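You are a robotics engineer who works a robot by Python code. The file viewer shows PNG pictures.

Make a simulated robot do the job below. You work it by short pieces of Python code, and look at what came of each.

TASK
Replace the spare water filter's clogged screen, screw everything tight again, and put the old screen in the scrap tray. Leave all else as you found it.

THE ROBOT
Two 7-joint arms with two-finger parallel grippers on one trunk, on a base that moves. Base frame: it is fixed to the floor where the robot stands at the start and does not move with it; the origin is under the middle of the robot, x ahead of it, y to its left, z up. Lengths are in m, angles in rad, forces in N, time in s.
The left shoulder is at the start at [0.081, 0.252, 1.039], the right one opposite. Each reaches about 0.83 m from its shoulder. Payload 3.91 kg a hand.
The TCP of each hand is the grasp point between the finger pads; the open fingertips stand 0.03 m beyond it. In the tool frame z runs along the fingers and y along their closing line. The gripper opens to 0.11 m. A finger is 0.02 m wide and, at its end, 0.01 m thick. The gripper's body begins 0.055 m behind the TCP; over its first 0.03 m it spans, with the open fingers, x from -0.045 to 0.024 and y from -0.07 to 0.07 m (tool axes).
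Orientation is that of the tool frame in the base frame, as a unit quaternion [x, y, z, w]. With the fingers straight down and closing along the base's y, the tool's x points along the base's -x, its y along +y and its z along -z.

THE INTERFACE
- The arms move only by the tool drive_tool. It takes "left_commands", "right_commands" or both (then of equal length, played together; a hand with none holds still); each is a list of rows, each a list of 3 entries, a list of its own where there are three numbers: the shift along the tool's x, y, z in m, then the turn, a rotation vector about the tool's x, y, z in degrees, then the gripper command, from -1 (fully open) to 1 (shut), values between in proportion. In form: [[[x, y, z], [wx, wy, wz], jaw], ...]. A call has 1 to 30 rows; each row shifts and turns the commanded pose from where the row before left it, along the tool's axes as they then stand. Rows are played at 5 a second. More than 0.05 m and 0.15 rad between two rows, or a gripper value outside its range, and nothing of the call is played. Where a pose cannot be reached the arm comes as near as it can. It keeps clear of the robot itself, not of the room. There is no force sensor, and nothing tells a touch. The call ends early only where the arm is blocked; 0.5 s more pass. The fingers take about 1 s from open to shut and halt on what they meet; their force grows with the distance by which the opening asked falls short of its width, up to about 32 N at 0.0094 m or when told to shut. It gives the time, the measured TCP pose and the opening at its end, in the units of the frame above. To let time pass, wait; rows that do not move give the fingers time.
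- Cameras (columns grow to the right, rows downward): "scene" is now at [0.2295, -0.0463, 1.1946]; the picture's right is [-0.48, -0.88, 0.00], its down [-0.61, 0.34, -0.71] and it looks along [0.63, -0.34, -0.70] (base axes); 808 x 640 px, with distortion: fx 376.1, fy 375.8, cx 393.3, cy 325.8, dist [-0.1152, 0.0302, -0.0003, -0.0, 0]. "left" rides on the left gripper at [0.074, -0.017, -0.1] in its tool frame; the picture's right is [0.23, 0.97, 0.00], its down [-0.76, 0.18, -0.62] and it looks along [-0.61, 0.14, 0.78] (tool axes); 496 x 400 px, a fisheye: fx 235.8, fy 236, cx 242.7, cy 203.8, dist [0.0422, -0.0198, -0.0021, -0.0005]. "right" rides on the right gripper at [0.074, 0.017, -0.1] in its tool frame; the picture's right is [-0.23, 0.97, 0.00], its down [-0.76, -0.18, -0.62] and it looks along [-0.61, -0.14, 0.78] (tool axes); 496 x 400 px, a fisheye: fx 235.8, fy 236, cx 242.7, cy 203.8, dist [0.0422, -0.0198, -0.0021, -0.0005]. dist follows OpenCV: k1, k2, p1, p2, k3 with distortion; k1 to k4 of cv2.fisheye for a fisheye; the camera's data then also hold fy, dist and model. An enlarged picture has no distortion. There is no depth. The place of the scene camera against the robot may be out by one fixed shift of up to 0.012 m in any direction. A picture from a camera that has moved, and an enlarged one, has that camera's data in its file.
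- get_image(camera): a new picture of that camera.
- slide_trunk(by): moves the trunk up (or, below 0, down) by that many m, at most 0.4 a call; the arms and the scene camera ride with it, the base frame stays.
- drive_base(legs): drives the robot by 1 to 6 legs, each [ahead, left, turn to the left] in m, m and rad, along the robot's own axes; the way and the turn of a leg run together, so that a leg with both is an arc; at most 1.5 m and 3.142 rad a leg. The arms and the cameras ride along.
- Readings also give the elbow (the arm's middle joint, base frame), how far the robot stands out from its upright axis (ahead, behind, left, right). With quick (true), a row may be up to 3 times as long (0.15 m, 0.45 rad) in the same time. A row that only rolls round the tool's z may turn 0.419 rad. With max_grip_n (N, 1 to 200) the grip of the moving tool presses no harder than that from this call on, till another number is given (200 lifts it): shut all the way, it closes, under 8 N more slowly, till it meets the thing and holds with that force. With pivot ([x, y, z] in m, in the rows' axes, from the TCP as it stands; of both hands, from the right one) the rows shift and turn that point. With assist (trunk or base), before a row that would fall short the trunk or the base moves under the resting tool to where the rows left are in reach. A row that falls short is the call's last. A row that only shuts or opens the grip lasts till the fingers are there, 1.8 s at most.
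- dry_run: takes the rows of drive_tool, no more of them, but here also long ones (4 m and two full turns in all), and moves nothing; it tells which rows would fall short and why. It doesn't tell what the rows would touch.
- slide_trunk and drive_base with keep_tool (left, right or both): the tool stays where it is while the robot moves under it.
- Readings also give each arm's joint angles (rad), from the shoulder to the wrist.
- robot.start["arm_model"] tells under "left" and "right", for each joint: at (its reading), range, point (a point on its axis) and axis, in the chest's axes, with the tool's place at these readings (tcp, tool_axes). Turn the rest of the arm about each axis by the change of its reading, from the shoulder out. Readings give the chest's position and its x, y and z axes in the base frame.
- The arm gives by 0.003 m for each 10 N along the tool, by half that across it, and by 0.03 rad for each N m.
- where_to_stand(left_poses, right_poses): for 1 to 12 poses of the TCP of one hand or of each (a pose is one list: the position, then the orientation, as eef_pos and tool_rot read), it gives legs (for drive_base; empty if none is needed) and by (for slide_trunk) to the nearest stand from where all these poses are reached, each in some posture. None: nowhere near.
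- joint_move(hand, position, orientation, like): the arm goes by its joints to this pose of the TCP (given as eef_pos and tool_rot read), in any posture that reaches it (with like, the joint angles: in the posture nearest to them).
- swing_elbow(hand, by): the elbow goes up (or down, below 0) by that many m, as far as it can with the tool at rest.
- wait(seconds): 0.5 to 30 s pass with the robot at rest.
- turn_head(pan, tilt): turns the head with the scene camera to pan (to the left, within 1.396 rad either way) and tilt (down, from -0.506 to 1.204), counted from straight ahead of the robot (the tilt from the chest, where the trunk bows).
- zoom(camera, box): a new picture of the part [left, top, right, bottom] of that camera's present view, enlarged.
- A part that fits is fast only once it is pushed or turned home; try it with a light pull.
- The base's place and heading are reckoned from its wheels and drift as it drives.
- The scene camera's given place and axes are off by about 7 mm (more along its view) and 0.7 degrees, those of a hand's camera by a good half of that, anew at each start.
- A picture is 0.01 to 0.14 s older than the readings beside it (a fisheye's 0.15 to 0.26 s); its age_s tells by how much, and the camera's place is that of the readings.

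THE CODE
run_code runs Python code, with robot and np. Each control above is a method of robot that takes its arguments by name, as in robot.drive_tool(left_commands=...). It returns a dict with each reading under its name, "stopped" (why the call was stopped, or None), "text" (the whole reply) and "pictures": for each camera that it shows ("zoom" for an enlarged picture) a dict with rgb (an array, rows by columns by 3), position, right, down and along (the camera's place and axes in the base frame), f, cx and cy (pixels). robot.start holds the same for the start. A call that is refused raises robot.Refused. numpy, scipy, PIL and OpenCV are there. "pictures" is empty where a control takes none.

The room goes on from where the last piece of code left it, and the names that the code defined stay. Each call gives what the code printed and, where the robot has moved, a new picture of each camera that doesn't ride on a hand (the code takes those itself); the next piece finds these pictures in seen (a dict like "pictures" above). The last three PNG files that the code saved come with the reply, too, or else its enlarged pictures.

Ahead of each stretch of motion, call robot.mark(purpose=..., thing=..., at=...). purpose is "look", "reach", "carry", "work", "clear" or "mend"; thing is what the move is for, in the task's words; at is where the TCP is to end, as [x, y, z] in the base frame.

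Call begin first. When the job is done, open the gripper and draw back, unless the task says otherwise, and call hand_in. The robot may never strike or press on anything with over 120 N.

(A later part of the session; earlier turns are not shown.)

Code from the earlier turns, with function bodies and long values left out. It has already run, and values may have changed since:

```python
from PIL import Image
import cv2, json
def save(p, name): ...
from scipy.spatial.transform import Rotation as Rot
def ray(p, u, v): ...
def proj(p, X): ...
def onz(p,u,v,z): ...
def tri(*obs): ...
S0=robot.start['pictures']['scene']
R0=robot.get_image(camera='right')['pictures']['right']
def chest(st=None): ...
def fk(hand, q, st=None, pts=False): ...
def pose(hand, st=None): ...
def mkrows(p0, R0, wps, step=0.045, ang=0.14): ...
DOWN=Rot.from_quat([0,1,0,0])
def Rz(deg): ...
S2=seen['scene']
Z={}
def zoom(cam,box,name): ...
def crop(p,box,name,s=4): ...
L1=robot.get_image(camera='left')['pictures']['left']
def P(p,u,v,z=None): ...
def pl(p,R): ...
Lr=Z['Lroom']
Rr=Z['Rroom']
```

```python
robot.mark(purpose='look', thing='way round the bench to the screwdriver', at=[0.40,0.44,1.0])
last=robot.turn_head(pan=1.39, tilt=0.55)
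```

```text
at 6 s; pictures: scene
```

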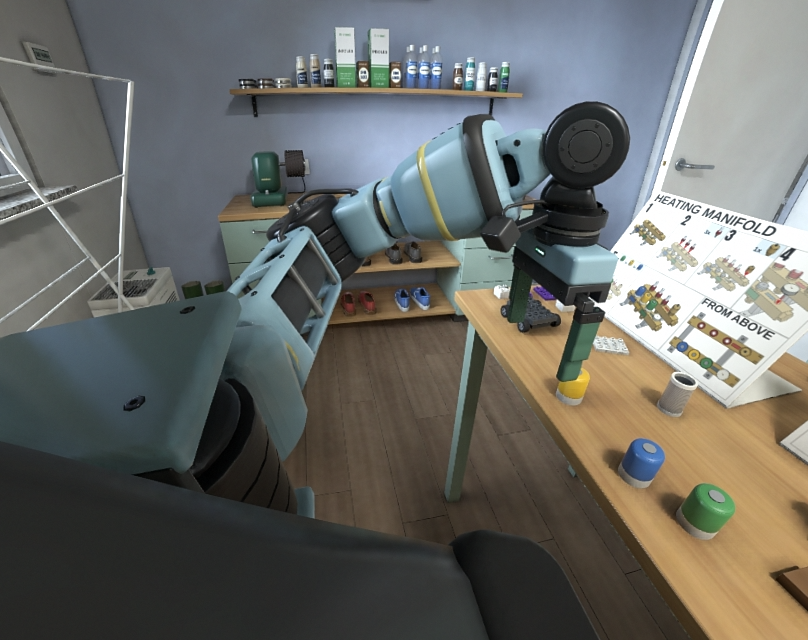

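```python
S3=seen['scene']
print('leg',onz(S3,452,500,0),'rear leg',onz(S3,572,474,0))
print('desk base',onz(S3,455,320,0),onz(S3,330,330,0),onz(S3,520,318,0))
for uv in [(131,81),(124,176),(120,290),(0,60)]:
    o,d=ray(S3,*uv); print(uv,[o+d*(x-o[0])/d[0] for x in (-0.2,-0.27,-0.35)])
print('table corner',onz(S3,456,292,0.79))
print('desk corner',[onz(S3,219,216,z) for z in (0.7,0.75,0.8)])
print('blue', tri((S3,647,448),(S2,291,330),(L1,161,205)))
L2=robot.get_image(camera='left')['pictures']['left']
zoom('left',[300,0,496,150],'rack')
crop(Lr,(300,0,496,200),'c3',3)
zoom('scene',[0,30,260,330],'rack2')
```

```text
leg [0.5153 0.8474 0.    ] rear leg [1.0067 0.8555 0.    ]
desk base [0.926  2.0636 0.    ] [0.1356 2.0866 0.    ] [1.3549 2.0114 0.    ]
(131, 81) [array([-0.2   ,  1.0278,  1.2786]), array([-0.27  ,  1.2049,  1.2903]), array([-0.35  ,  1.4073,  1.3037])]
(124, 176) [array([-0.2   ,  0.8814,  1.117 ]), array([-0.27  ,  1.0304,  1.0976]), array([-0.35  ,  1.2006,  1.0756])]
(120, 290) [array([-0.2   ,  0.7367,  0.951 ]), array([-0.27  ,  0.8579,  0.8998]), array([-0.35  ,  0.9965,  0.8413])]
(0, 60) [array([-0.2   ,  0.6801,  1.2789]), array([-0.27  ,  0.7905,  1.2906]), array([-0.35  ,  0.9166,  1.3041])]
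table corner [0.4799 0.9283 0.79  ]
desk corner [array([-0.4025,  2.229 ,  0.7   ]), array([-0.3477,  2.0239,  0.75  ]), array([-0.2929,  1.8187,  0.8   ])]
blue (array([0.5456, 0.3543, 0.8457]), array([0.0061, 0.005 , 0.0045]))
at 6 s; pictures: rack.png, c3.png, rack2.png
```

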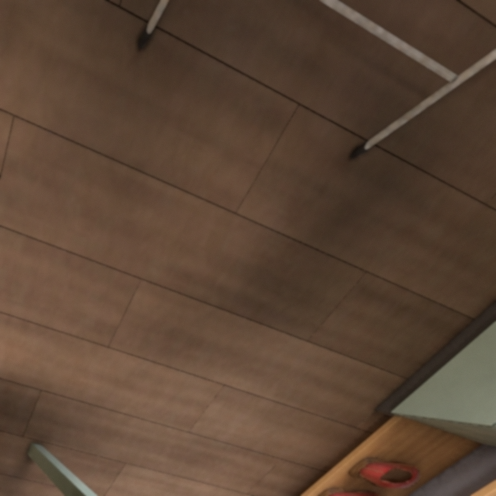

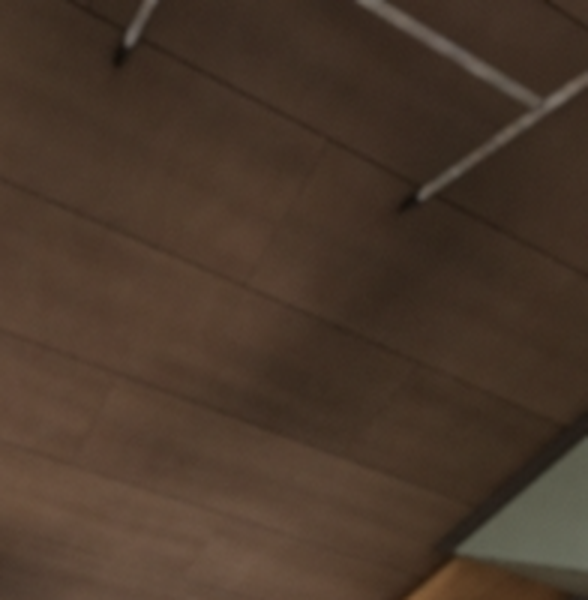

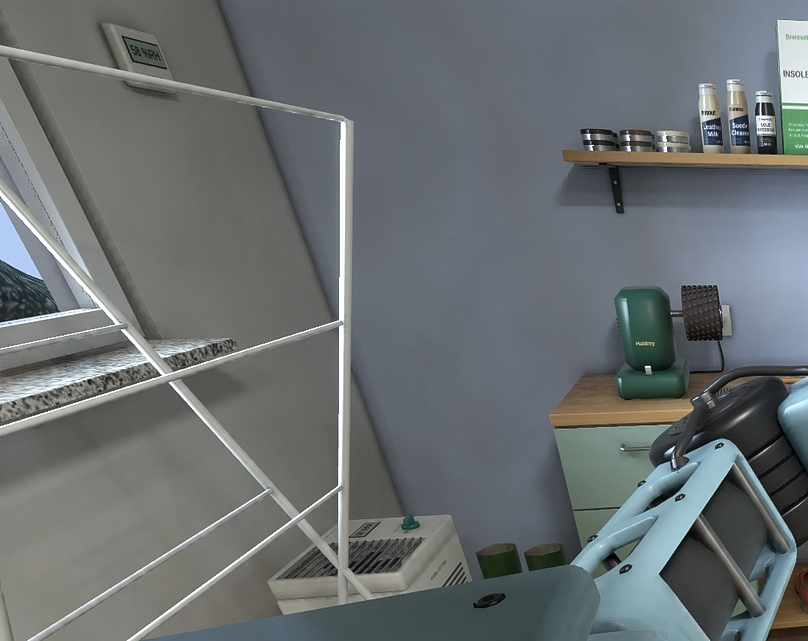

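```python
zoom('right',[280,0,496,120],'body_r')
zoom('left',[60,0,260,100],'body_l')
for k in ('body_r','body_l'): print(k,{a:b for a,b in Z[k].items() if a!='rgb'})
print(onz(Lr,207,95,0),onz(Lr,207,35,0),onz(Rr,290,86,0),onz(Rr,290,20,0))
print(tri((Lr,207,96),(Rr,335,70)), tri((Lr,165,82),(Rr,290,86)))
```

```text
body_r {'position': array([ 0.3318, -0.4159,  1.066 ]), 'right': array([0.2277, 0.9738, 0.0002]), 'down': array([ 0.761 , -0.178 ,  0.6239]), 'along': array([ 0.6076, -0.142 , -0.7815]), 'f': 250.6, 'cx': -41.7, 'cy': 537.3, 'age_s': 0.183}
body_l {'position': array([0.3281, 0.4236, 1.0987]), 'right': array([-0.2287,  0.9735, -0.0013]), 'down': array([0.7618, 0.1798, 0.6223]), 'along': array([ 0.6061,  0.1414, -0.7828]), 'f': 221.3, 'cx': 474.5, 'cy': 474.5, 'age_s': 0.196}
[0.1074 0.1186 0.    ] [-0.0813  0.1162  0.    ] [ 0.0912 -0.1176  0.    ] [-0.0964 -0.1165  0.    ]
(array([ 0.1011,  0.1165, -0.0047]), array([0.009, 0.009])) (array([ 0.1024, -0.1173, -0.0019]), array([0.0113, 0.0113]))
at 6 s; pictures: body_r.png, body_l.png
```

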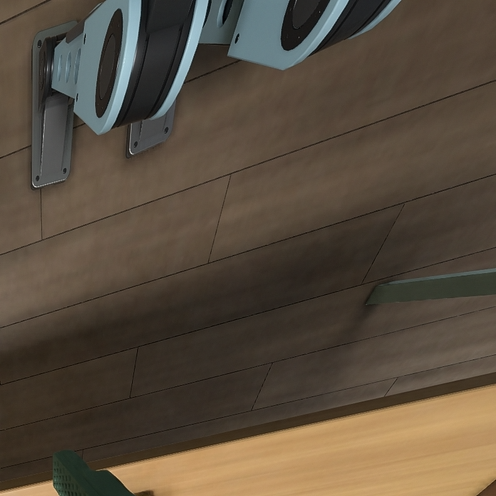

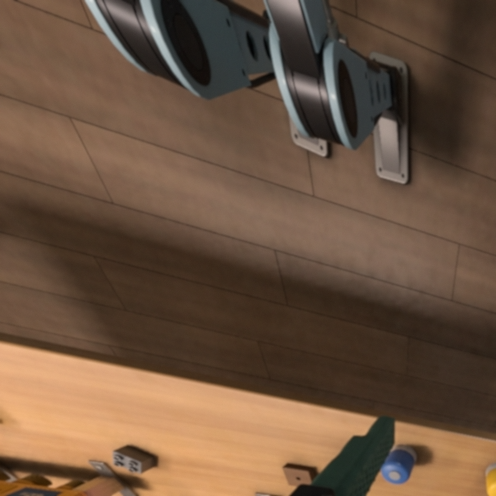

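```python
robot.mark(purpose='reach', thing='screwdriver', at=[1.06,0.40,0.81])
last=robot.slide_trunk(by=0.18); print(last['text'])
```

```text
time: 8.5
left_eef_pos: [0.4002, 0.441, 1.1775]
left_tool_rot: [-0.001, 1.0, -0.001, -0.004]
left_width: 0.11
left_joint angles: [1.78, 1.283, -1.073, 1.827, 1.681, -2.012, 0.571]
left_elbow: [0.1506, 0.5644, 1.2355]
right_eef_pos: [0.4049, -0.4317, 1.1434]
right_tool_rot: [0.0, 1.0, 0.0, -0.001]
right_width: 0.11
right_joint angles: [-0.093, 2.098, 0.335, 1.868, 2.028, -1.372, 0.431]
right_elbow: [0.1181, -0.5339, 1.3825]
trunk travel left (down, up): [-0.48, 0.034]
robot x, y, heading: [-0.0032, 0.0018, 0.001]
stands out: [0.455, 0.28, 0.634, 0.613]
chest position: [0.0108, 0.0012, 1.2317]
chest axes: [[0.9654, 0.0, -0.2609], [0.0, 1.0, 0.0001], [0.2609, -0.0001, 0.9654]]
head pan, tilt: [1.389, 0.548]
at 9 s; pictures: scene
```

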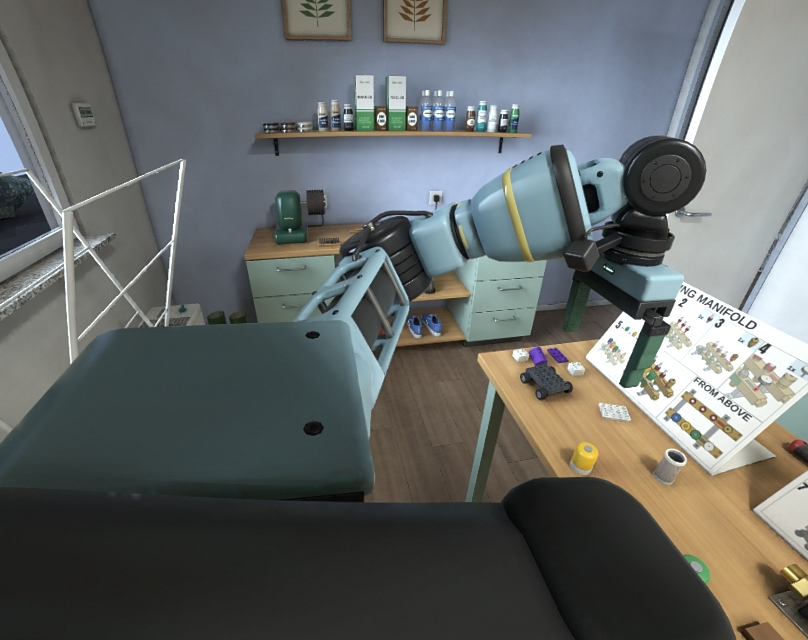

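```python
S4=seen['scene']
print('rack far top',tri((S3,131,81),(S4,184,160)))
print('desk corner',tri((S3,219,216),(S4,245,258)))
print('shelf L',tri((S3,230,91),(S4,255,135)),'shelf R',tri((S3,522,95),(S4,531,135)))
print('table corner',tri((S3,456,292),(S4,477,355),(S2,58,287)))
print('desk foot',onz(S4,470,346,0),onz(S4,530,340,0),'wall foot',onz(S4,545,313,0),onz(S4,585,312,0))
print('door handle',tri((S3,681,164),(S4,680,212),(S2,241,73)))
print('sheet TL',tri((S3,660,190),(S2,210,102)))
o,d=ray(S4,65,210); print('rack near top',o+d*(1.29-o[2])/d[2])
zoom('scene',[728,410,808,490],'sd4')
```

```text
rack far top (array([-0.3093,  1.3027,  1.2965]), array([0.0007, 0.0007]))
desk corner (array([-0.3132,  1.8717,  0.7845]), array([0.0062, 0.0062]))
shelf L (array([-0.2391,  2.246 ,  1.2968]), array([0.0009, 0.0009])) shelf R (array([1.2686, 2.2447, 1.2799]), array([0.001, 0.001]))
table corner (array([0.4581, 0.8835, 0.8181]), array([0.0057, 0.0064, 0.006 ]))
desk foot [0.953  2.0438 0.    ] [1.3917 2.0347 0.    ] wall foot [1.6976 2.3656 0.    ] [2.0333 2.3223 0.    ]
door handle (array([1.5572, 1.3804, 1.0585]), array([0.0091, 0.0048, 0.0104]))
sheet TL (array([0.8123, 0.7251, 1.0895]), array([0.0035, 0.0035]))
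rack near top [-0.3457  0.7665  1.29  ]
at 9 s; pictures: sd4.png
```

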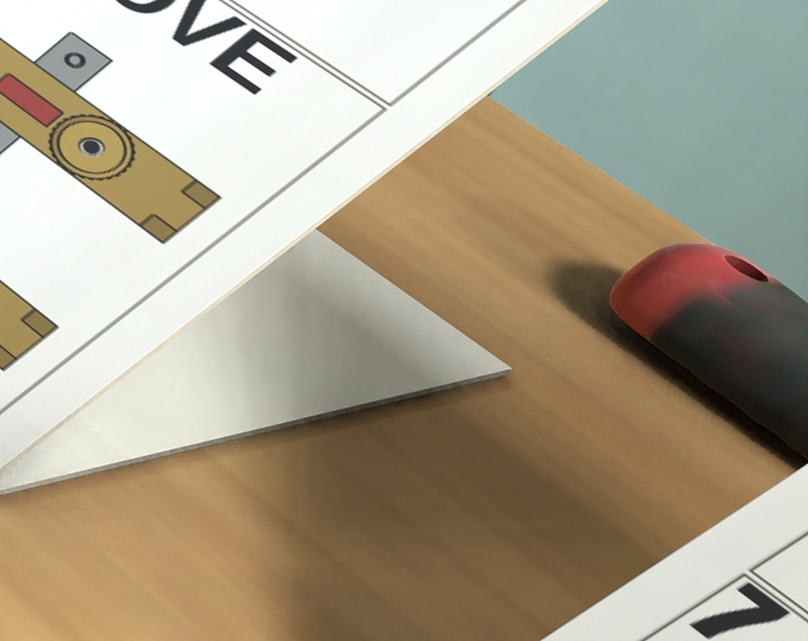

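```python
last=robot.turn_head(pan=-0.3, tilt=0.55)
last=robot.drive_base(legs=[[0.2,1.4,0.0]]); print(last['text'])
```

```text
time: 22.9
left_eef_pos: [0.6326, 1.7939, 1.1777]
left_tool_rot: [0.013, 1.0, 0.0, -0.001]
left_width: 0.11
left_joint angles: [1.784, 1.283, -1.072, 1.829, 1.682, -2.012, 0.571]
left_elbow: [0.3881, 1.9244, 1.2354]
right_eef_pos: [0.6119, 0.9233, 1.1456]
right_tool_rot: [0.016, 1.0, 0.0, 0.002]
right_width: 0.11
right_joint angles: [-0.087, 2.096, 0.335, 1.868, 2.026, -1.375, 0.431]
right_elbow: [0.3193, 0.8292, 1.3818]
trunk travel left (down, up): [-0.481, 0.034]
robot x, y, heading: [0.2219, 1.3677, -0.033]
stands out: [0.454, 0.28, 0.634, 0.614]
chest position: [0.2303, 1.3676, 1.2325]
chest axes: [[0.9651, -0.029, -0.2603], [0.0301, 0.9995, 0.0002], [0.2602, -0.0081, 0.9655]]
head pan, tilt: [-0.3, 0.55]
at 23 s; pictures: scene
```

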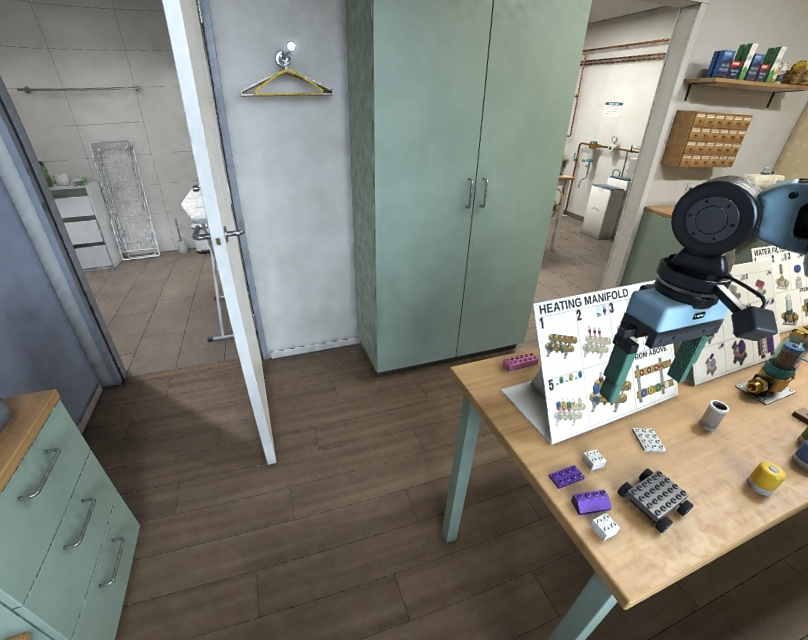

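```python
S5=seen['scene']
print({k:v for k,v in S5.items() if k!='rgb'})
print('door edge',onz(S5,272,464,0),'hinge',onz(S5,262,360,0))
print('door handle',tri((S5,240,233),(S2,241,73),(S4,680,212)))
print('cab corner',onz(S5,378,377,0),'cab right',onz(S5,520,349,0),'wall',onz(S5,358,343,0))
print('cab handle',tri((S5,471,193),(S2,501,78)))
print('table RL corner',onz(S5,450,367,0.79),'FL',onz(S5,628,603,0.79),'rear leg',onz(S5,448,541,0))
print('desk corner',onz(S5,55,390,0.75))
print('sheet TL',tri((S5,533,305),(S2,210,102)),'BL',onz(S5,552,445,0.79),'foot',onz(S5,503,389,0.79))
print('new screen top',tri((S5,720,405),(S2,301,260),(S4,675,457)))
print('yellow top',tri((S5,773,467),(S2,209,302),(S4,588,447)))
```

```text
{'position': array([0.3761, 1.3311, 1.4204]), 'right': array([-0.3237, -0.9462, -0.0003]), 'down': array([-0.4937,  0.1692, -0.853 ]), 'along': array([ 0.8071, -0.276 , -0.5219]), 'f': 376.1, 'cx': 393.3, 'cy': 325.8, 'fy': 375.8, 'dist': array([-0.1152,  0.0302, -0.0003, -0.    ,  0.    ]), 'model': 'radial', 'age_s': 0.07}
door edge [1.6002 1.5023 0.    ] hinge [2.4481 1.5084 0.    ]
door handle (array([1.5988, 1.4193, 1.0605]), array([0.0095, 0.004 , 0.0135]))
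cab corner [2.0512 0.8543 0.    ] cab right [ 2.0192 -0.1216  0.    ] wall [2.4395 0.877  0.    ]
cab handle (array([1.9618, 0.4037, 1.0488]), array([0.0002, 0.0002]))
table RL corner [1.0965 0.921  0.79  ] FL [0.4711 0.922  0.79  ] rear leg [1.015  0.8923 0.    ]
desk corner [1.3928 2.0063 0.75  ]
sheet TL (array([0.9138, 0.847 , 1.0688]), array([0.0052, 0.0052])) BL [0.7727 0.8333 0.79  ] foot [0.9686 0.8335 0.79  ]
new screen top (array([0.6828, 0.4412, 0.8612]), array([0.0053, 0.007 , 0.0037]))
yellow top (array([0.5305, 0.5082, 0.854 ]), array([0.0038, 0.0044, 0.005 ]))
at 23 s; pictures: none, as the robot has not moved
```

```python
def R2(t): return np.array([[np.cos(t),-np.sin(t)],[np.sin(t),np.cos(t)]])
def Vm(t):
    if abs(t)<1e-6: return np.eye(2)
    return np.array([[np.sin(t),-(1-np.cos(t))],[1-np.cos(t),np.sin(t)]])/t
def legs_to(start,wps):
    out=[]; c=np.array(start,float)
    for w in wps:
        th=(w[2]-c[2]+np.pi)%(2*np.pi)-np.pi
        v=np.linalg.solve(Vm(th),R2(-c[2])@(np.array(w[:2])-c[:2]))
        out.append([float(v[0]),float(v[1]),float(th)]); c=np.array([w[0],w[1],c[2]+th])
    return out
def simlegs(start,legs,n=12):
    c=np.array(start,float); T=[c.copy()]
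    for l in legs:
        for k in range(1,n+1):
            s=k/n; T.append(np.r_[c[:2]+R2(c[2])@Vm(l[2]*s)@(np.array(l[:2])*s),c[2]+l[2]*s])
        c=T[-1].copy()
    return np.array(T)
def plan_img(T,arms,name='plan'):
    s=250; img=np.full((800,800,3),255,np.uint8)
    f=lambda p:(int(620-p[1]*s),int(620-p[0]*s))
    def poly(P,c,closed=True): cv2.polylines(img,[np.array([f(p) for p in P])],closed,c,1,cv2.LINE_AA)
    poly([(0.48,0.94),(1.11,0.94),(1.11,-1.4),(0.48,-1.4)],(160,100,0))
    poly([(1.6,1.48),(1.6,1.53),(2.45,1.53),(2.45,1.48)],(0,0,0)); poly([(1.62,1.41),(1.62,1.6),(1.78,1.6),(1.78,1.41)],(0,0,0))
    poly([(1.97,0.87),(2.45,0.87),(2.45,-0.13),(1.97,-0.13)],(0,0,0))
    poly([(-0.35,1.97),(1.41,1.97),(1.41,2.4),(-0.35,2.4)],(0,0,0))
    poly([(-0.26,0.72),(-0.26,1.34),(-0.6,1.34),(-0.6,0.72)],(0,0,0))
    poly([(0.92,0.86),(0.92,-0.55)],(0,160,0),False)
    for c in T:
        tr=lambda P:[c[:2]+R2(c[2])@np.array(p) for p in P]
        poly(tr([(0.15,0.22),(0.15,-0.22),(-0.28,-0.22),(-0.28,0.22)]),(255,0,0))
        for a in arms: poly(tr(a),(0,0,255),False)
    Image.fromarray(img).save(name+'.png')
b=np.array(last['robot x, y, heading'])
W=[(0.72,1.36,np.radians(-75)),(1.25,1.15,np.radians(-135)),(1.49,0.47,np.radians(-180))]
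lg=legs_to(b,W); print(lg)
plan_img(simlegs(b,lg,6),[[(0,0.32),(0.15,0.64),(0.45,0.54)],[(0,-0.32),(0.12,-0.62),(0.45,-0.53)]])
```

```text
[[0.42301950945952294, 0.3252954924254274, -1.2759969389957473], [0.06876980836053458, 0.5930203155107796, -1.0471975511965974], [0.039501107802687785, 0.7389282049062872, -0.7853981633974483]]
at 23 s; pictures: plan.png
```

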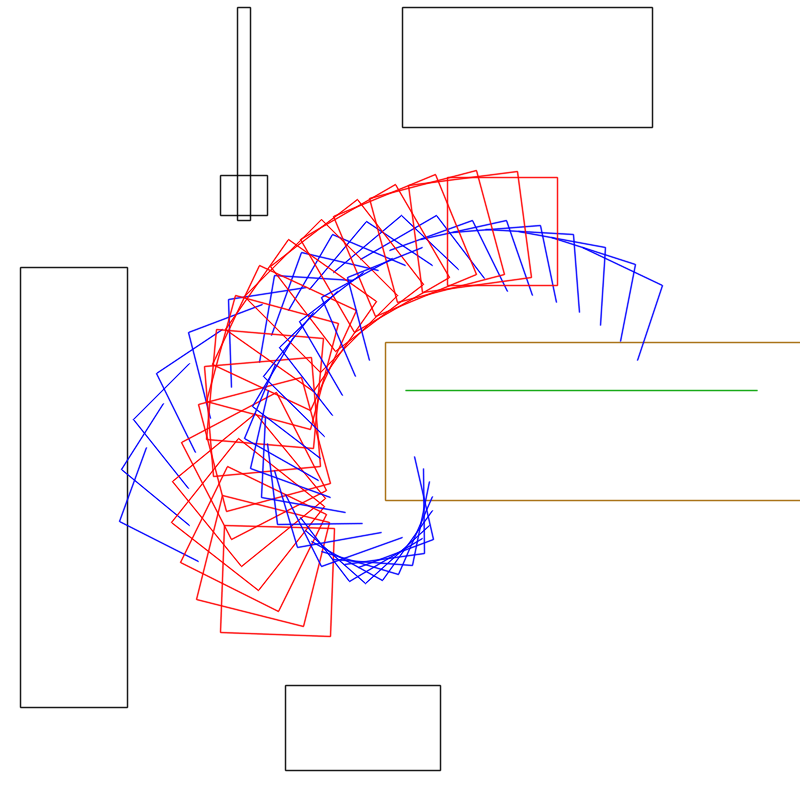

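```python
last=robot.drive_base(legs=lg[:1]); print(last['text'])
```

```text
time: 26.9
left_eef_pos: [1.2569, 1.1065, 1.1784]
left_tool_rot: [0.596, 0.803, 0.0, -0.002]
left_width: 0.11
left_joint angles: [1.784, 1.283, -1.072, 1.829, 1.682, -2.012, 0.571]
left_elbow: [1.303, 1.3796, 1.2323]
right_eef_pos: [0.4226, 0.8517, 1.1456]
right_tool_rot: [0.598, 0.802, -0.001, 0.001]
right_width: 0.11
right_joint angles: [-0.089, 2.096, 0.335, 1.868, 2.026, -1.375, 0.431]
right_elbow: [0.2405, 1.099, 1.3814]
trunk travel left (down, up): [-0.48, 0.034]
robot x, y, heading: [0.7206, 1.3628, -1.283]
stands out: [0.454, 0.28, 0.635, 0.613]
chest position: [0.7246, 1.3532, 1.2322]
chest axes: [[0.277, -0.9248, -0.2609], [0.958, 0.2869, 0.0], [0.0748, -0.2499, 0.9654]]
head pan, tilt: [-0.3, 0.55]
cut short: leg 1
at 27 s; pictures: scene
```

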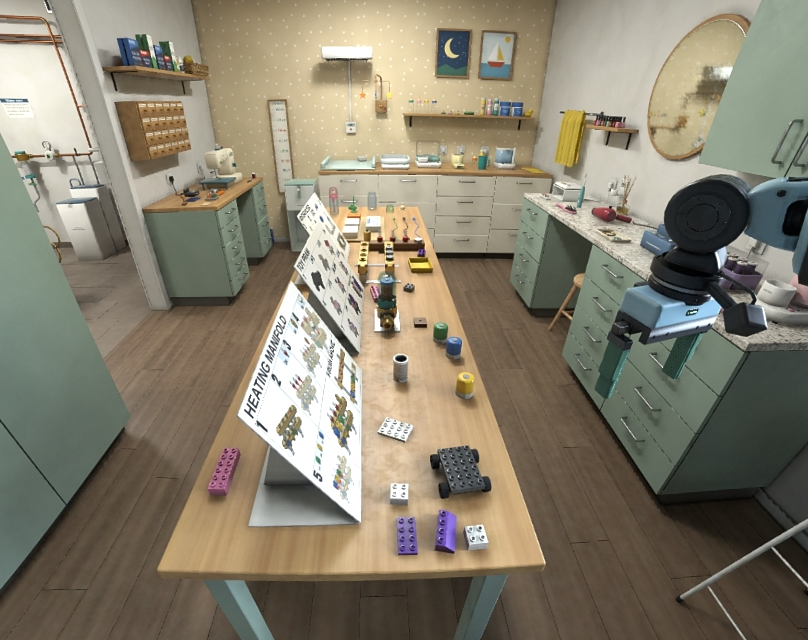

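```python
S6=seen['scene']
print(last['stopped'], {k:v for k,v in last.items() if 'cut' in k})
print('RL',onz(S6,157,571,0.79),'FL',onz(S6,545,566,0.79))
print('sheet TL',tri((S6,238,417),(S5,533,305)),'BL',onz(S6,361,522,0.79))
print('cab',onz(S6,128,424,0),onz(S6,0,590,0))
print('counter behind front',onz(S6,660,500,0),onz(S6,565,355,0))
print('new screen top',tri((S5,720,405),(S6,401,358),(S2,301,260)))
print('hole',tri((S6,420,320),(S2,422,352)))
print('rack foot',onz(S6,680,600,0))
zoom('scene',[330,250,470,400],'side6')
```

```text
None {'cut short': 'leg 1'}
RL [1.1162 0.9328 0.79  ] FL [0.4878 0.9225 0.79  ]
sheet TL (array([0.957 , 0.8129, 1.0319]), array([0.0055, 0.0055])) BL [0.7897 0.8371 0.79  ]
cab [ 2.1295 -0.1294  0.    ] [2.126  0.6701 0.    ]
counter behind front [-0.4186  0.3309  0.    ] [-0.4069 -0.7382  0.    ]
new screen top (array([0.6943, 0.445 , 0.8596]), array([0.0149, 0.0159, 0.0049]))
hole (array([0.6351, 0.1806, 0.8066]), array([0.01, 0.01]))
rack foot [-0.2603  0.7121  0.    ]
at 27 s; pictures: side6.png
```

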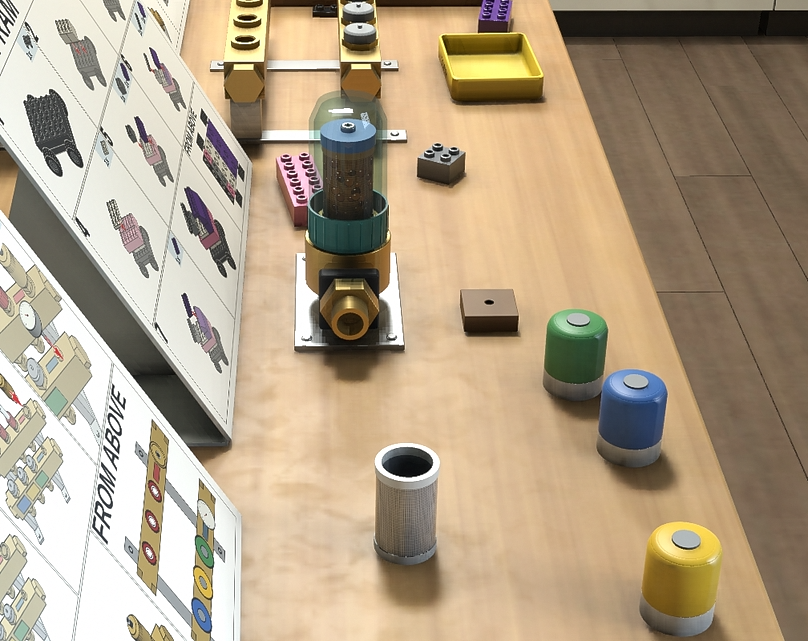

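```python
b=np.array(last['robot x, y, heading'])
lg=legs_to(b,[(1.255,1.15,np.radians(-135)),(1.49,0.45,np.radians(-180))]); print(lg)
last=robot.drive_base(legs=lg); print(last['text'])
last=robot.turn_head(pan=0.1, tilt=1.0)
```

```text
[[0.07836263955972227, 0.5986640090583418, -1.073194490192345], [0.05209538668150478, 0.7559258984771641, -0.7853981633974483]]
time: 39.3
left_eef_pos: [1.1247, -0.0036, 1.1799]
left_tool_rot: [1.0, 0.01, 0.001, -0.001]
left_width: 0.11
left_joint angles: [1.784, 1.283, -1.072, 1.829, 1.682, -2.012, 0.571]
left_elbow: [1.3751, -0.1239, 1.2353]
right_eef_pos: [1.1046, 0.8677, 1.1464]
right_tool_rot: [1.0, 0.01, -0.002, 0.0]
right_width: 0.11
right_joint angles: [-0.087, 2.096, 0.335, 1.868, 2.026, -1.375, 0.431]
right_elbow: [1.3878, 0.9778, 1.3818]
trunk travel left (down, up): [-0.481, 0.034]
robot x, y, heading: [1.5148, 0.4436, -3.122]
stands out: [0.453, 0.28, 0.635, 0.613]
chest position: [1.5056, 0.4432, 1.2326]
chest axes: [[-0.9654, -0.0177, -0.2602], [0.0185, -0.9998, -0.0004], [-0.2602, -0.0052, 0.9655]]
head pan, tilt: [-0.3, 0.55]
cut short: leg 1, 2
at 41 s; pictures: scene
```

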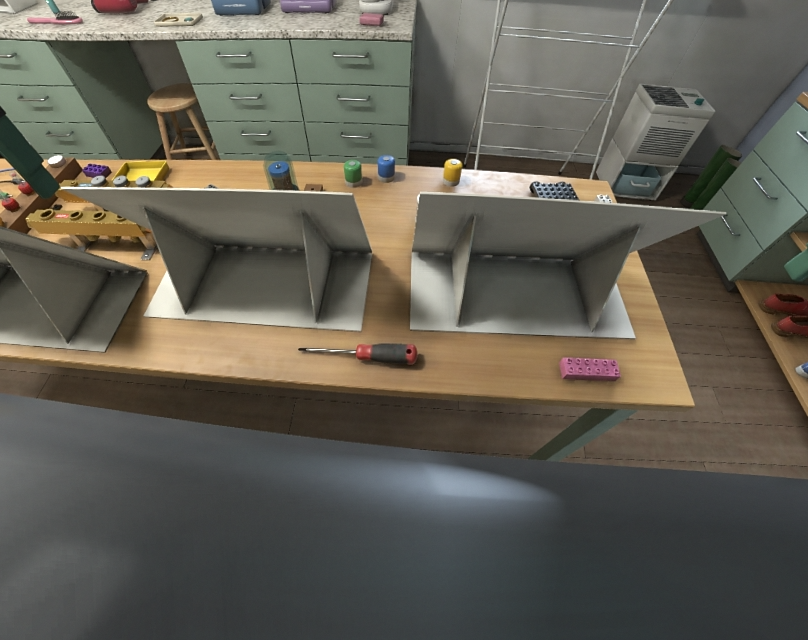

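```python
S7=seen['scene']
zoom('scene',[285,300,435,400],'sd7')
L7=robot.get_image(camera='left')['pictures']['left']; R7=robot.get_image(camera='right')['pictures']['right']
c=onz(S7,360,352,0.805); print(c, onz(S7,298,350,0.80), onz(S7,417,354,0.805))
def zoomat(cam,P_,X,half,name):
    u,v=proj(P_,X); H,Wd=P_['rgb'].shape[:2]; hv=half*H/Wd if cam=='scene' else half
    box=[max(0,u-half),max(0,v-hv),min(Wd,u+half),min(H,v+hv)]
    return zoom(cam,box,name)
print(proj(L7,c),proj(R7,c))
zoomat('left',L7,c,55,'sd7l'); zoomat('right',R7,c,55,'sd7r')
```

```text
[1.0762 0.3393 0.805 ] [1.0828 0.2287 0.8   ] [1.0685 0.4378 0.805 ]
[84.5799 81.7333] [465.2738  83.3878]
at 41 s; pictures: sd7.png, sd7l.png, sd7r.png
```

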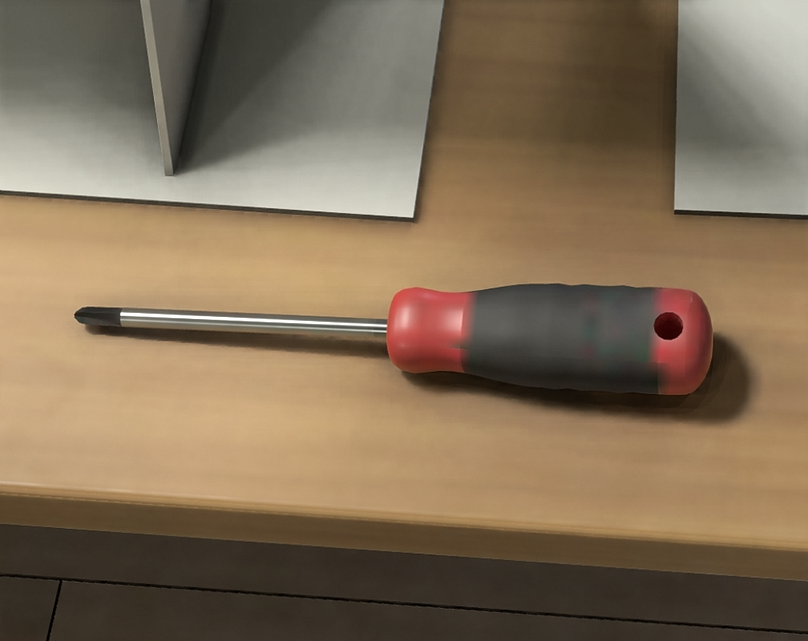

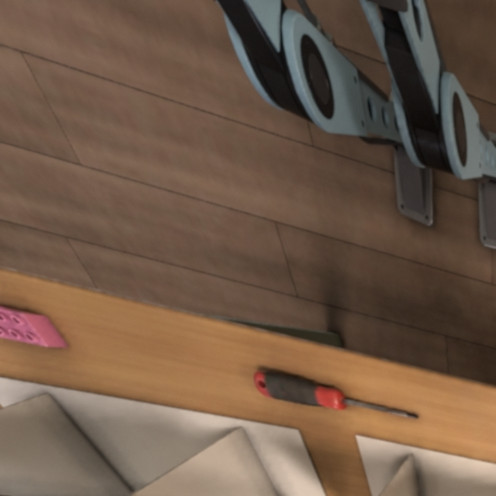

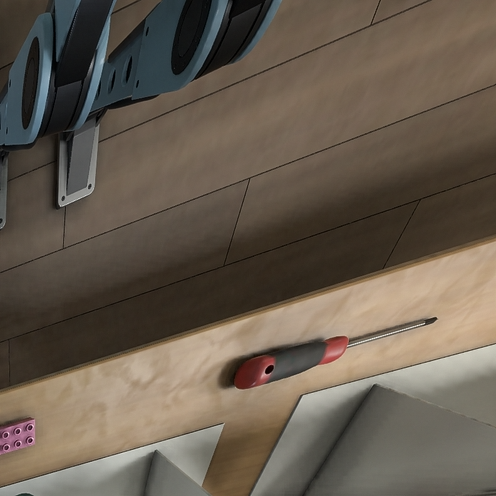

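```python
a,l_,r_=Z['sd7'],Z['sd7l'],Z['sd7r']
print('tip',tri((a,74,316),(l_,418,416),(r_,438,319)), tri((l_,418,416),(r_,438,319)))
print('neck',tri((a,388,328),(l_,344,401),(r_,348,342)))
print('hole',tri((a,668,325),(l_,263,385),(r_,269,369)))
print('foot corner pram',tri((a,414,219),(l_,357,436),(r_,301,395)),tri((l_,357,436),(r_,301,395)))
print('foot corner manif',tri((a,675,212),(l_,298,431),(r_,223,424)),tri((l_,298,431),(r_,223,424)))
print('handle end',onz(a,713,341,0.81),'width',np.linalg.norm(onz(a,690,289,0.81)-onz(a,687,394,0.81)), np.linalg.norm(onz(a,560,284,0.81)-onz(a,556,390,0.81)), np.linalg.norm(onz(a,452,292,0.81)-onz(a,450,372,0.81)))
print('pram top corner',tri((S7,352,194),(S2,418,115)),'manif top corner',tri((S7,420,194),(S2,375,111)),tri((S7,727,213),(S6,238,417),(S2,210,102)))
print('pram top R',tri((S7,58,188),(S2,665,148)))
crop(L7,(0,0,496,400),'c4',2); crop(R7,(0,0,496,400),'c5',2)
```

```text
tip (array([1.0852, 0.2349, 0.8035]), array([0.0049, 0.0067, 0.0084])) (array([1.0854, 0.2384, 0.8017]), array([0.0069, 0.0069]))
neck (array([1.0825, 0.3351, 0.812 ]), array([0.0022, 0.0081, 0.0101]))
hole (array([1.0781, 0.4257, 0.8265]), array([0.0024, 0.0072, 0.0086]))
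foot corner pram (array([1.0312, 0.3361, 0.7971]), array([0.0031, 0.0075, 0.009 ])) (array([1.0316, 0.3383, 0.7962]), array([0.0081, 0.0081]))
foot corner manif (array([1.0164, 0.4238, 0.7978]), array([0.0023, 0.0079, 0.0078])) (array([1.0164, 0.4258, 0.7979]), array([0.0077, 0.0077]))
handle end [1.0715 0.4384 0.81  ] width 0.038322194731656836 0.03875255171217409 0.029326880879086054
pram top corner (array([0.9767, 0.3394, 1.0619]), array([0.0089, 0.0089])) manif top corner (array([0.9637, 0.4273, 1.0622]), array([0.0087, 0.0087])) (array([0.9335, 0.8565, 1.0656]), array([0.0089, 0.0037, 0.0085]))
pram top R (array([ 1.0066, -0.0933,  1.0631]), array([0.0084, 0.0084]))
at 41 s; pictures: c4.png, c5.png
```

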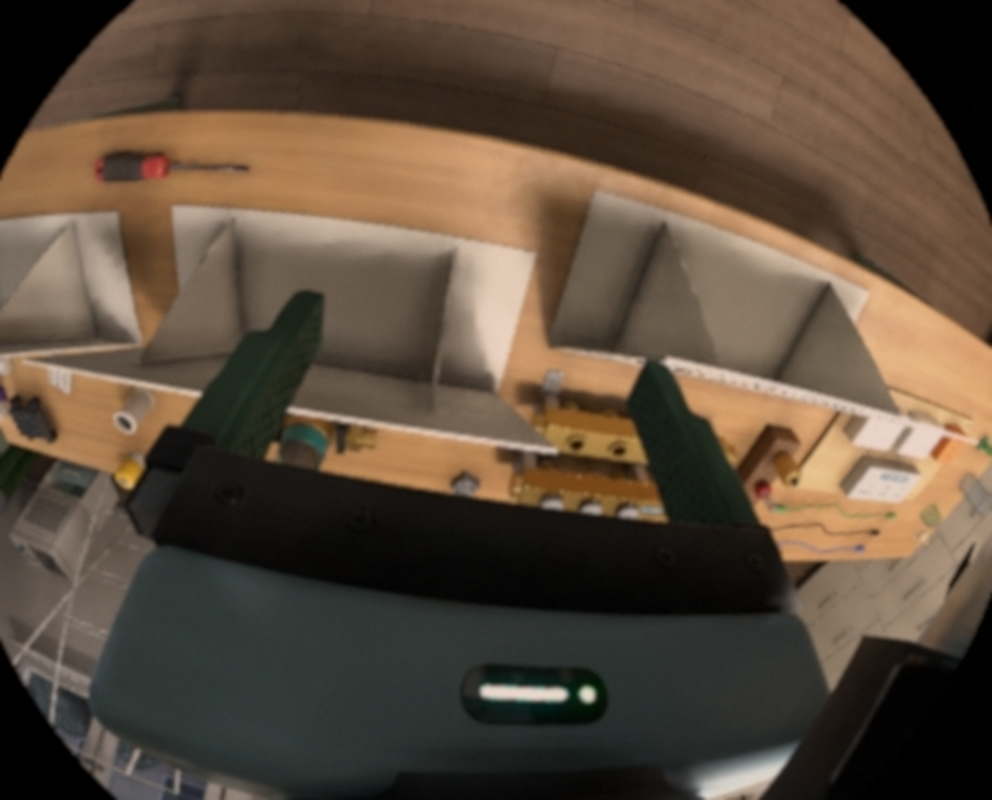

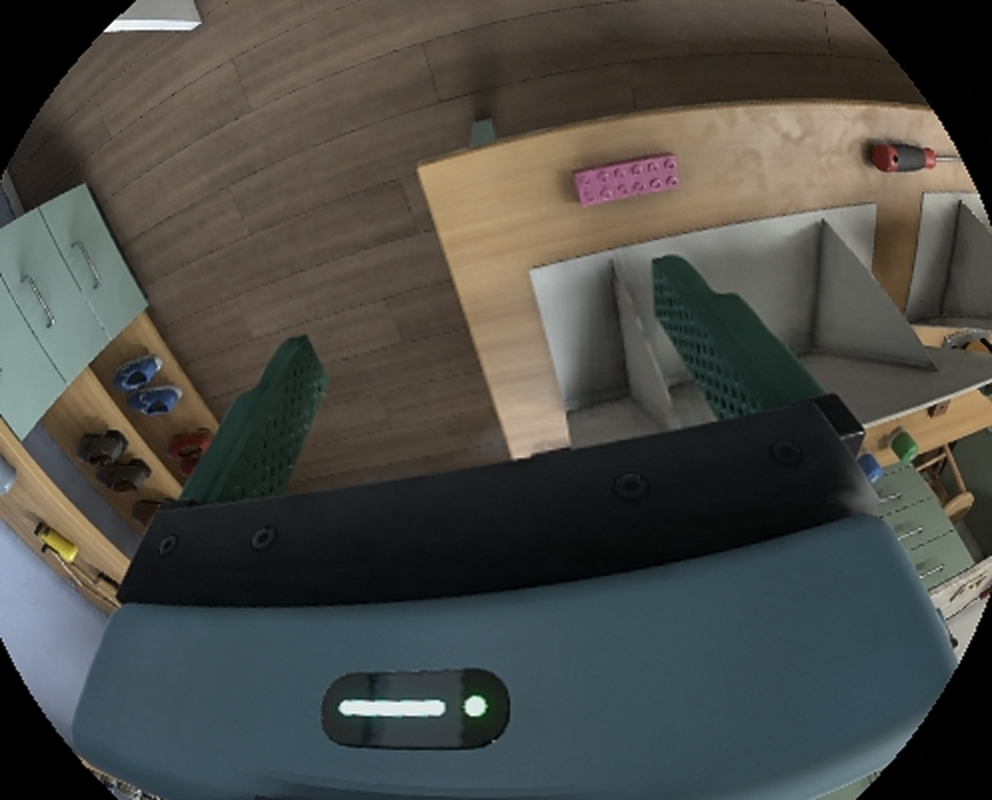

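```python
from scipy.special import comb
def jw(w): return float(np.clip(1-2*w/0.11,-1,1))
def Rxz(x,z):
    z=np.array(z,float); z/=np.linalg.norm(z); x=np.array(x,float); x-=z*(x@z); x/=np.linalg.norm(x)
    return Rot.from_matrix(np.c_[x,np.cross(z,x),z])
def poses2rows(p0,R0,seq):
    rows=[]; p,R=np.array(p0,float),R0
    for pk,Rk,j in seq:
        pk=np.array(pk,float)
        rows.append([[float(x) for x in R.inv().apply(pk-p)],[float(x) for x in np.degrees((R.inv()*Rk).as_rotvec())],float(j)]); p,R=pk,Rk
    return rows
def curve(p0,R0,ctrl,R1,j0,j1=None,step=0.045,ang=0.14,n=None,rs=(0,1),js=(0,1),rv=None,ease=True):
    """Bezier through control points; the turn runs over the part rs of the way, the jaw over js"""
    C=np.array([p0]+list(ctrl),float); m=len(C)-1; t=np.linspace(0,1,400)
    B=np.stack([comb(m,i)*t**i*(1-t)**(m-i) for i in range(m+1)],1)@C
    s=np.r_[0,np.cumsum(np.linalg.norm(np.diff(B,axis=0),axis=1))]; L=s[-1]
    u=s/L if L>1e-6 else t
    rv=(R0.inv()*R1).as_rotvec() if rv is None else np.array(rv); A=np.linalg.norm(rv)
    if A>1e-6 and np.linalg.norm(rv[:2])<1e-4: ang=max(ang,0.14)
    fr=np.clip((u-rs[0])/(rs[1]-rs[0]),0,1)
    cost=np.r_[0,np.cumsum(np.maximum(np.diff(s)/step,np.diff(fr)*A/ang))]+1e-9*t
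    N=max(1,int(np.ceil(cost[-1]-1e-6)))
    w=np.ones(N)
    if ease and N>=2: w=np.r_[0.6,np.ones(N-1),0.4]
    if n and n>len(w): w=np.r_[0.6,np.ones(n-2),0.4] if (ease and n>=3) else np.ones(n)
    cs=np.cumsum(w)/w.sum()*cost[-1]
    j1=j0 if j1 is None else j1; seq=[]
    for c in cs:
        uu=np.interp(c,cost,u); pk=np.array([np.interp(c,cost,B[:,i]) for i in range(3)])
        seq.append((pk,R0*Rot.from_rotvec(rv*np.clip((uu-rs[0])/(rs[1]-rs[0]),0,1)),j0+(j1-j0)*np.clip((uu-js[0])/(js[1]-js[0]),0,1)))
    return seq
CMD={}; JAW={'left':-1,'right':-1}
def sync(h): CMD[h]=pose(h)
def show(st=None):
    st=st or last
    for h in ('left','right'):
        p,R=pose(h,st); s=f"{h}: {p} w={st[h+'_width']} q={st[h+'_joint angles']}"
        if h in CMD: s+=f" err(mm)={np.round((p-CMD[h][0])*1000,1)} rot(deg)={np.round(np.degrees((R*CMD[h][1].inv()).as_rotvec()),2)}"
        print(s)
    print('t',st['time'],'chest',st['chest position'],'stopped',st['stopped'],[ (k,v) for k,v in st.items() if k not in robot.start and k!='pictures'])
def pack(left,right):
    n=max(len(left or []),len(right or [])); kw={}
    for h,seq in (('left',left),('right',right)):
        if seq:
            seq=list(seq)+[seq[-1]]*(n-len(seq)); kw[h+'_commands']=poses2rows(*CMD[h],seq)
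    return kw
def dry(left=None,right=None):
    kw=pack(left,right); t=robot.dry_run(**kw)['text']; print('rows',len(next(iter(kw.values()))),t); return t
def go(left=None,right=None,quiet=False,**k):
    global last
    last=robot.drive_tool(**pack(left,right),**k)
    for h,seq in (('left',left),('right',right)):
        if seq: CMD[h]=(np.array(seq[-1][0],float),seq[-1][1]); JAW[h]=seq[-1][2]
    if not quiet: show()
    return last
sync('left'); sync('right')
dsd=np.array([np.cos(np.radians(-86.1)),np.sin(np.radians(-86.1)),0])
RG=Rxz(dsd,[0,0,-1])
seq=curve(*CMD['left'],[[1.21,0.2,1.15],[1.19,0.35,1.0],[1.095,0.348,0.90]],RG,-1,jw(0.07),rs=(0,0.75))
dry(left=seq+curve(seq[-1][0],RG,[[1.081,0.348,0.828]],RG,jw(0.07)))
for s_ in seq: print(s_[0],np.round(s_[1].apply([1,0,0]),2))
```

```text
rows 18 every row is in reach
[1.133  0.0155 1.175 ] [ 1.   -0.06  0.  ]
[1.1446 0.047  1.1684] [ 0.98 -0.2   0.  ]
[1.1548 0.0784 1.1596] [ 0.94 -0.33  0.  ]
[1.1634 0.1096 1.1487] [ 0.89 -0.46  0.  ]
[1.1703 0.1404 1.1355] [ 0.82 -0.57  0.  ]
[1.1752 0.1706 1.1202] [ 0.73 -0.68  0.  ]
[1.1781 0.1998 1.1027] [ 0.63 -0.77  0.  ]
[1.1788 0.2279 1.0832] [ 0.52 -0.85  0.  ]
[1.177  0.2544 1.0617] [ 0.4  -0.92  0.  ]
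[1.1725 0.2788 1.0382] [ 0.27 -0.96  0.  ]
[1.1649 0.3008 1.0131] [ 0.14 -0.99  0.  ]
[1.1523 0.3219 0.9828] [ 0.07 -1.    0.  ]
[1.1325 0.339  0.9476] [ 0.07 -1.    0.  ]
[1.1068 0.3474 0.9131] [ 0.07 -1.    0.  ]
[1.095 0.348 0.9  ] [ 0.07 -1.    0.  ]
at 41 s; pictures: scene
```

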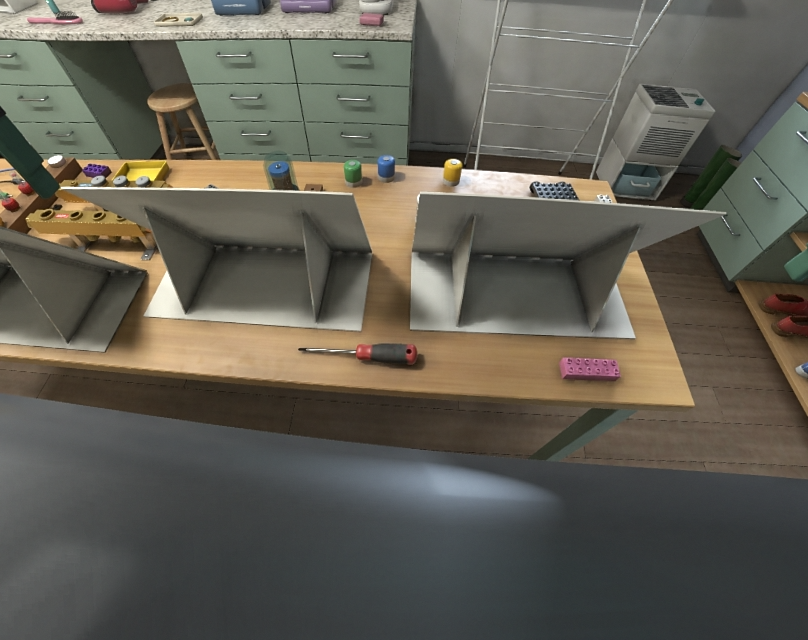

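```python
robot.mark(purpose='reach', thing='screwdriver', at=[1.081,0.348,0.828])
go(left=seq)
L8=robot.get_image(camera='left')['pictures']['left']; crop(L8,(0,0,496,400),'L8',2)
zoom('left',[110,20,400,260],'L8z')
```

```text
left: [1.0949 0.3471 0.8995] w=0.0696 q=[1.452, 0.473, -1.515, 1.787, 1.218, -1.532, -0.208] err(mm)=[-0.1 -0.9 -0.5] rot(deg)=[-0.23 -0.25  0.07]
right: [1.104  0.8677 1.1461] w=0.11 q=[-0.089, 2.096, 0.335, 1.868, 2.026, -1.375, 0.431] err(mm)=[-0.1  0.   0. ] rot(deg)=[0. 0. 0.]
t 44.3 chest [1.5057, 0.4444, 1.2318] stopped None [("left joints allow a turn about the tool's z of", [2.793, -3.491])]
at 44 s; pictures: scene, L8.png, L8z.png
```

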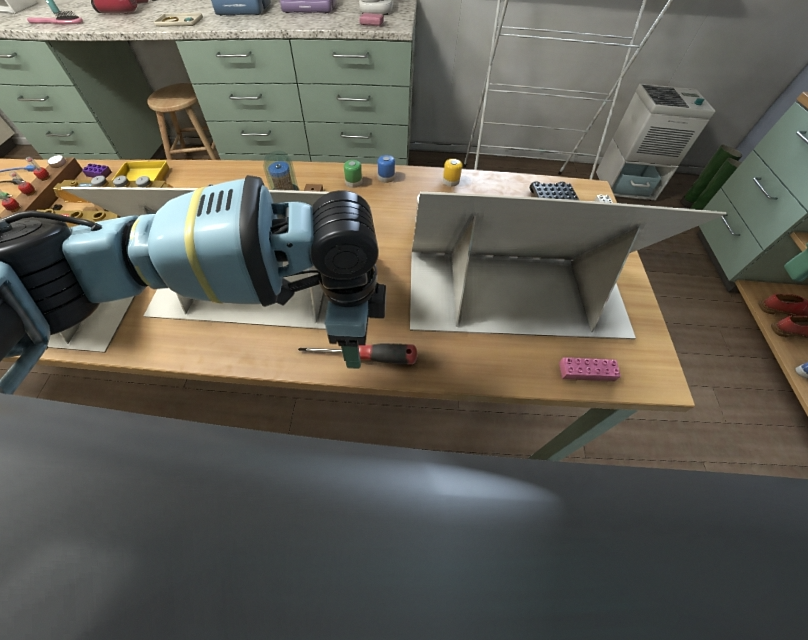

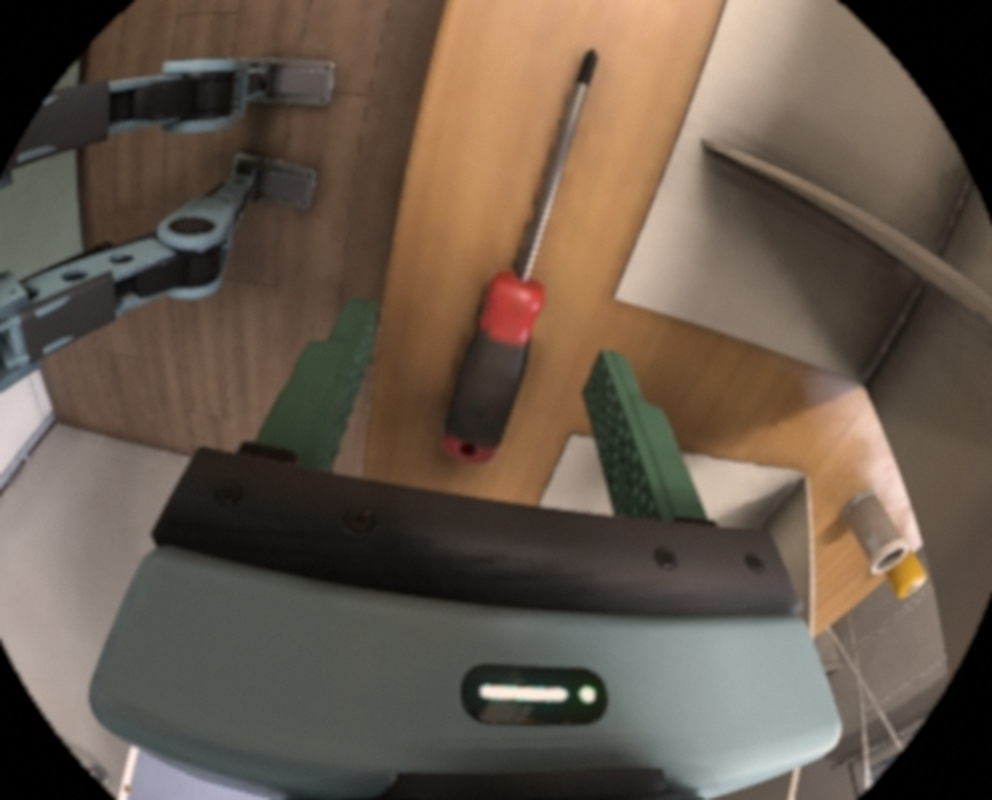

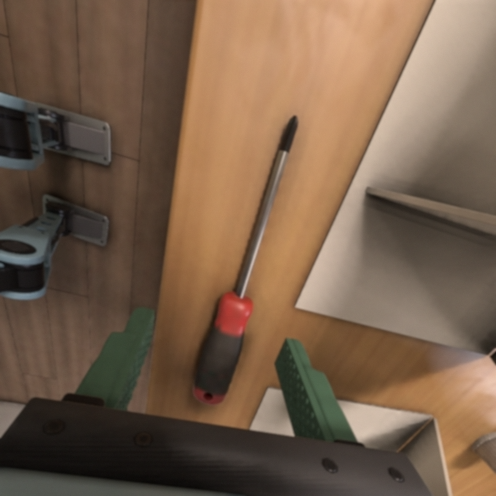

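```python
from PIL import ImageDraw
def overlay(p,pts,name,s=2,box=None,lines=()):
    im=Image.fromarray(p['rgb']); 
    box=box or (0,0,im.width,im.height)
    im=im.crop(box); im=im.resize((im.width*s,im.height*s),Image.BICUBIC); d=ImageDraw.Draw(im)
    f=lambda X:tuple((proj(p,X)+0.5-np.array(box[:2]))*s)
    for X in pts:
        u,v=f(X); d.line([u-4,v,u+4,v],fill=(255,0,255)); d.line([u,v-4,u,v+4],fill=(255,0,255))
    for Ln in lines: d.line([f(X) for X in Ln],fill=(255,255,0))
    im.save(name+'.png')
z8=Z['L8z']
print('tip',onz(z8,295.5,115,0.803),tri((z8,295.5,115),(a,74,316),(l_,418,416)))
print('neck',onz(z8,239,296,0.812),tri((z8,239,296),(a,388,328),(l_,344,401)))
print('hole',tri((z8,208,396),(a,668,325),(l_,263,385)))
print('foot',tri((z8,296,307),(a,414,219),(l_,357,436)), tri((z8,296,307),(l_,357,436)))
p,R=pose('left'); w=last['left_width']
overlay(z8,[p+R.apply([x,y*w/2,0.03]) for x in (-0.01,0.01) for y in (-1,1)],'ov',4,(90,280,340,430))
```

```text
tip [1.0846 0.2466 0.803 ] (array([1.0833, 0.2383, 0.8065]), array([0.0089, 0.0074, 0.0041]))
neck [1.0811 0.3458 0.812 ] (array([1.0797, 0.3375, 0.8162]), array([0.0068, 0.0036, 0.006 ]))
hole (array([1.0777, 0.4243, 0.8335]), array([0.0041, 0.0024, 0.0055]))
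foot (array([1.0314, 0.3375, 0.8043]), array([0.0073, 0.0038, 0.0063])) (array([1.0154, 0.3585, 0.7665]), array([0.0031, 0.0031]))
at 44 s; pictures: ov.png
```

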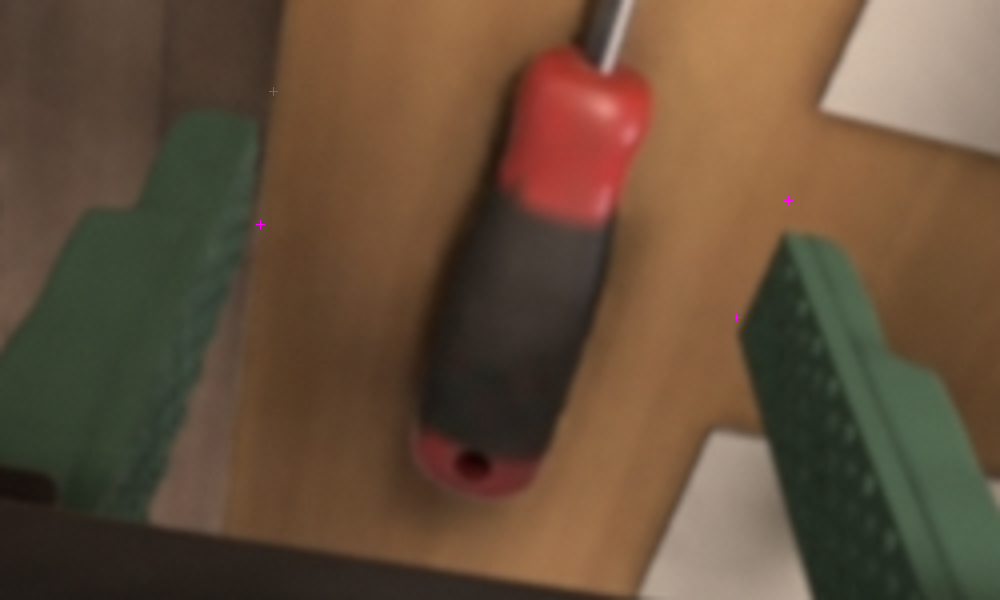

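```python
SD_GRASP=np.array([1.080,0.353,0.830])
s1=curve(*CMD['left'],[[1.081,0.353,0.875],SD_GRASP],RG,jw(0.07),jw(0.06),step=0.03)
go(left=s1+[(SD_GRASP,RG,1.0)])
L9=robot.get_image(camera='left')['pictures']['left']
zoom('left',[110,20,400,260],'L9z')
zoom('scene',[285,280,435,400],'sd9')
```

```text
left: [1.0794 0.3524 0.8299] w=0.0261 q=[1.356, 0.415, -1.559, 1.611, 1.124, -1.41, -0.295] err(mm)=[-0.6 -0.6 -0.1] rot(deg)=[ 0.08  0.08 -0.09]
right: [1.1044 0.8676 1.1462] w=0.11 q=[-0.089, 2.096, 0.335, 1.868, 2.026, -1.375, 0.431] err(mm)=[ 0.3 -0.1  0.1] rot(deg)=[0. 0. 0.]
t 46.2 chest [1.5061, 0.4444, 1.2319] stopped None [("left joints allow a turn about the tool's z of", [2.793, -4.189])]
at 46 s; pictures: scene, L9z.png, sd9.png
```

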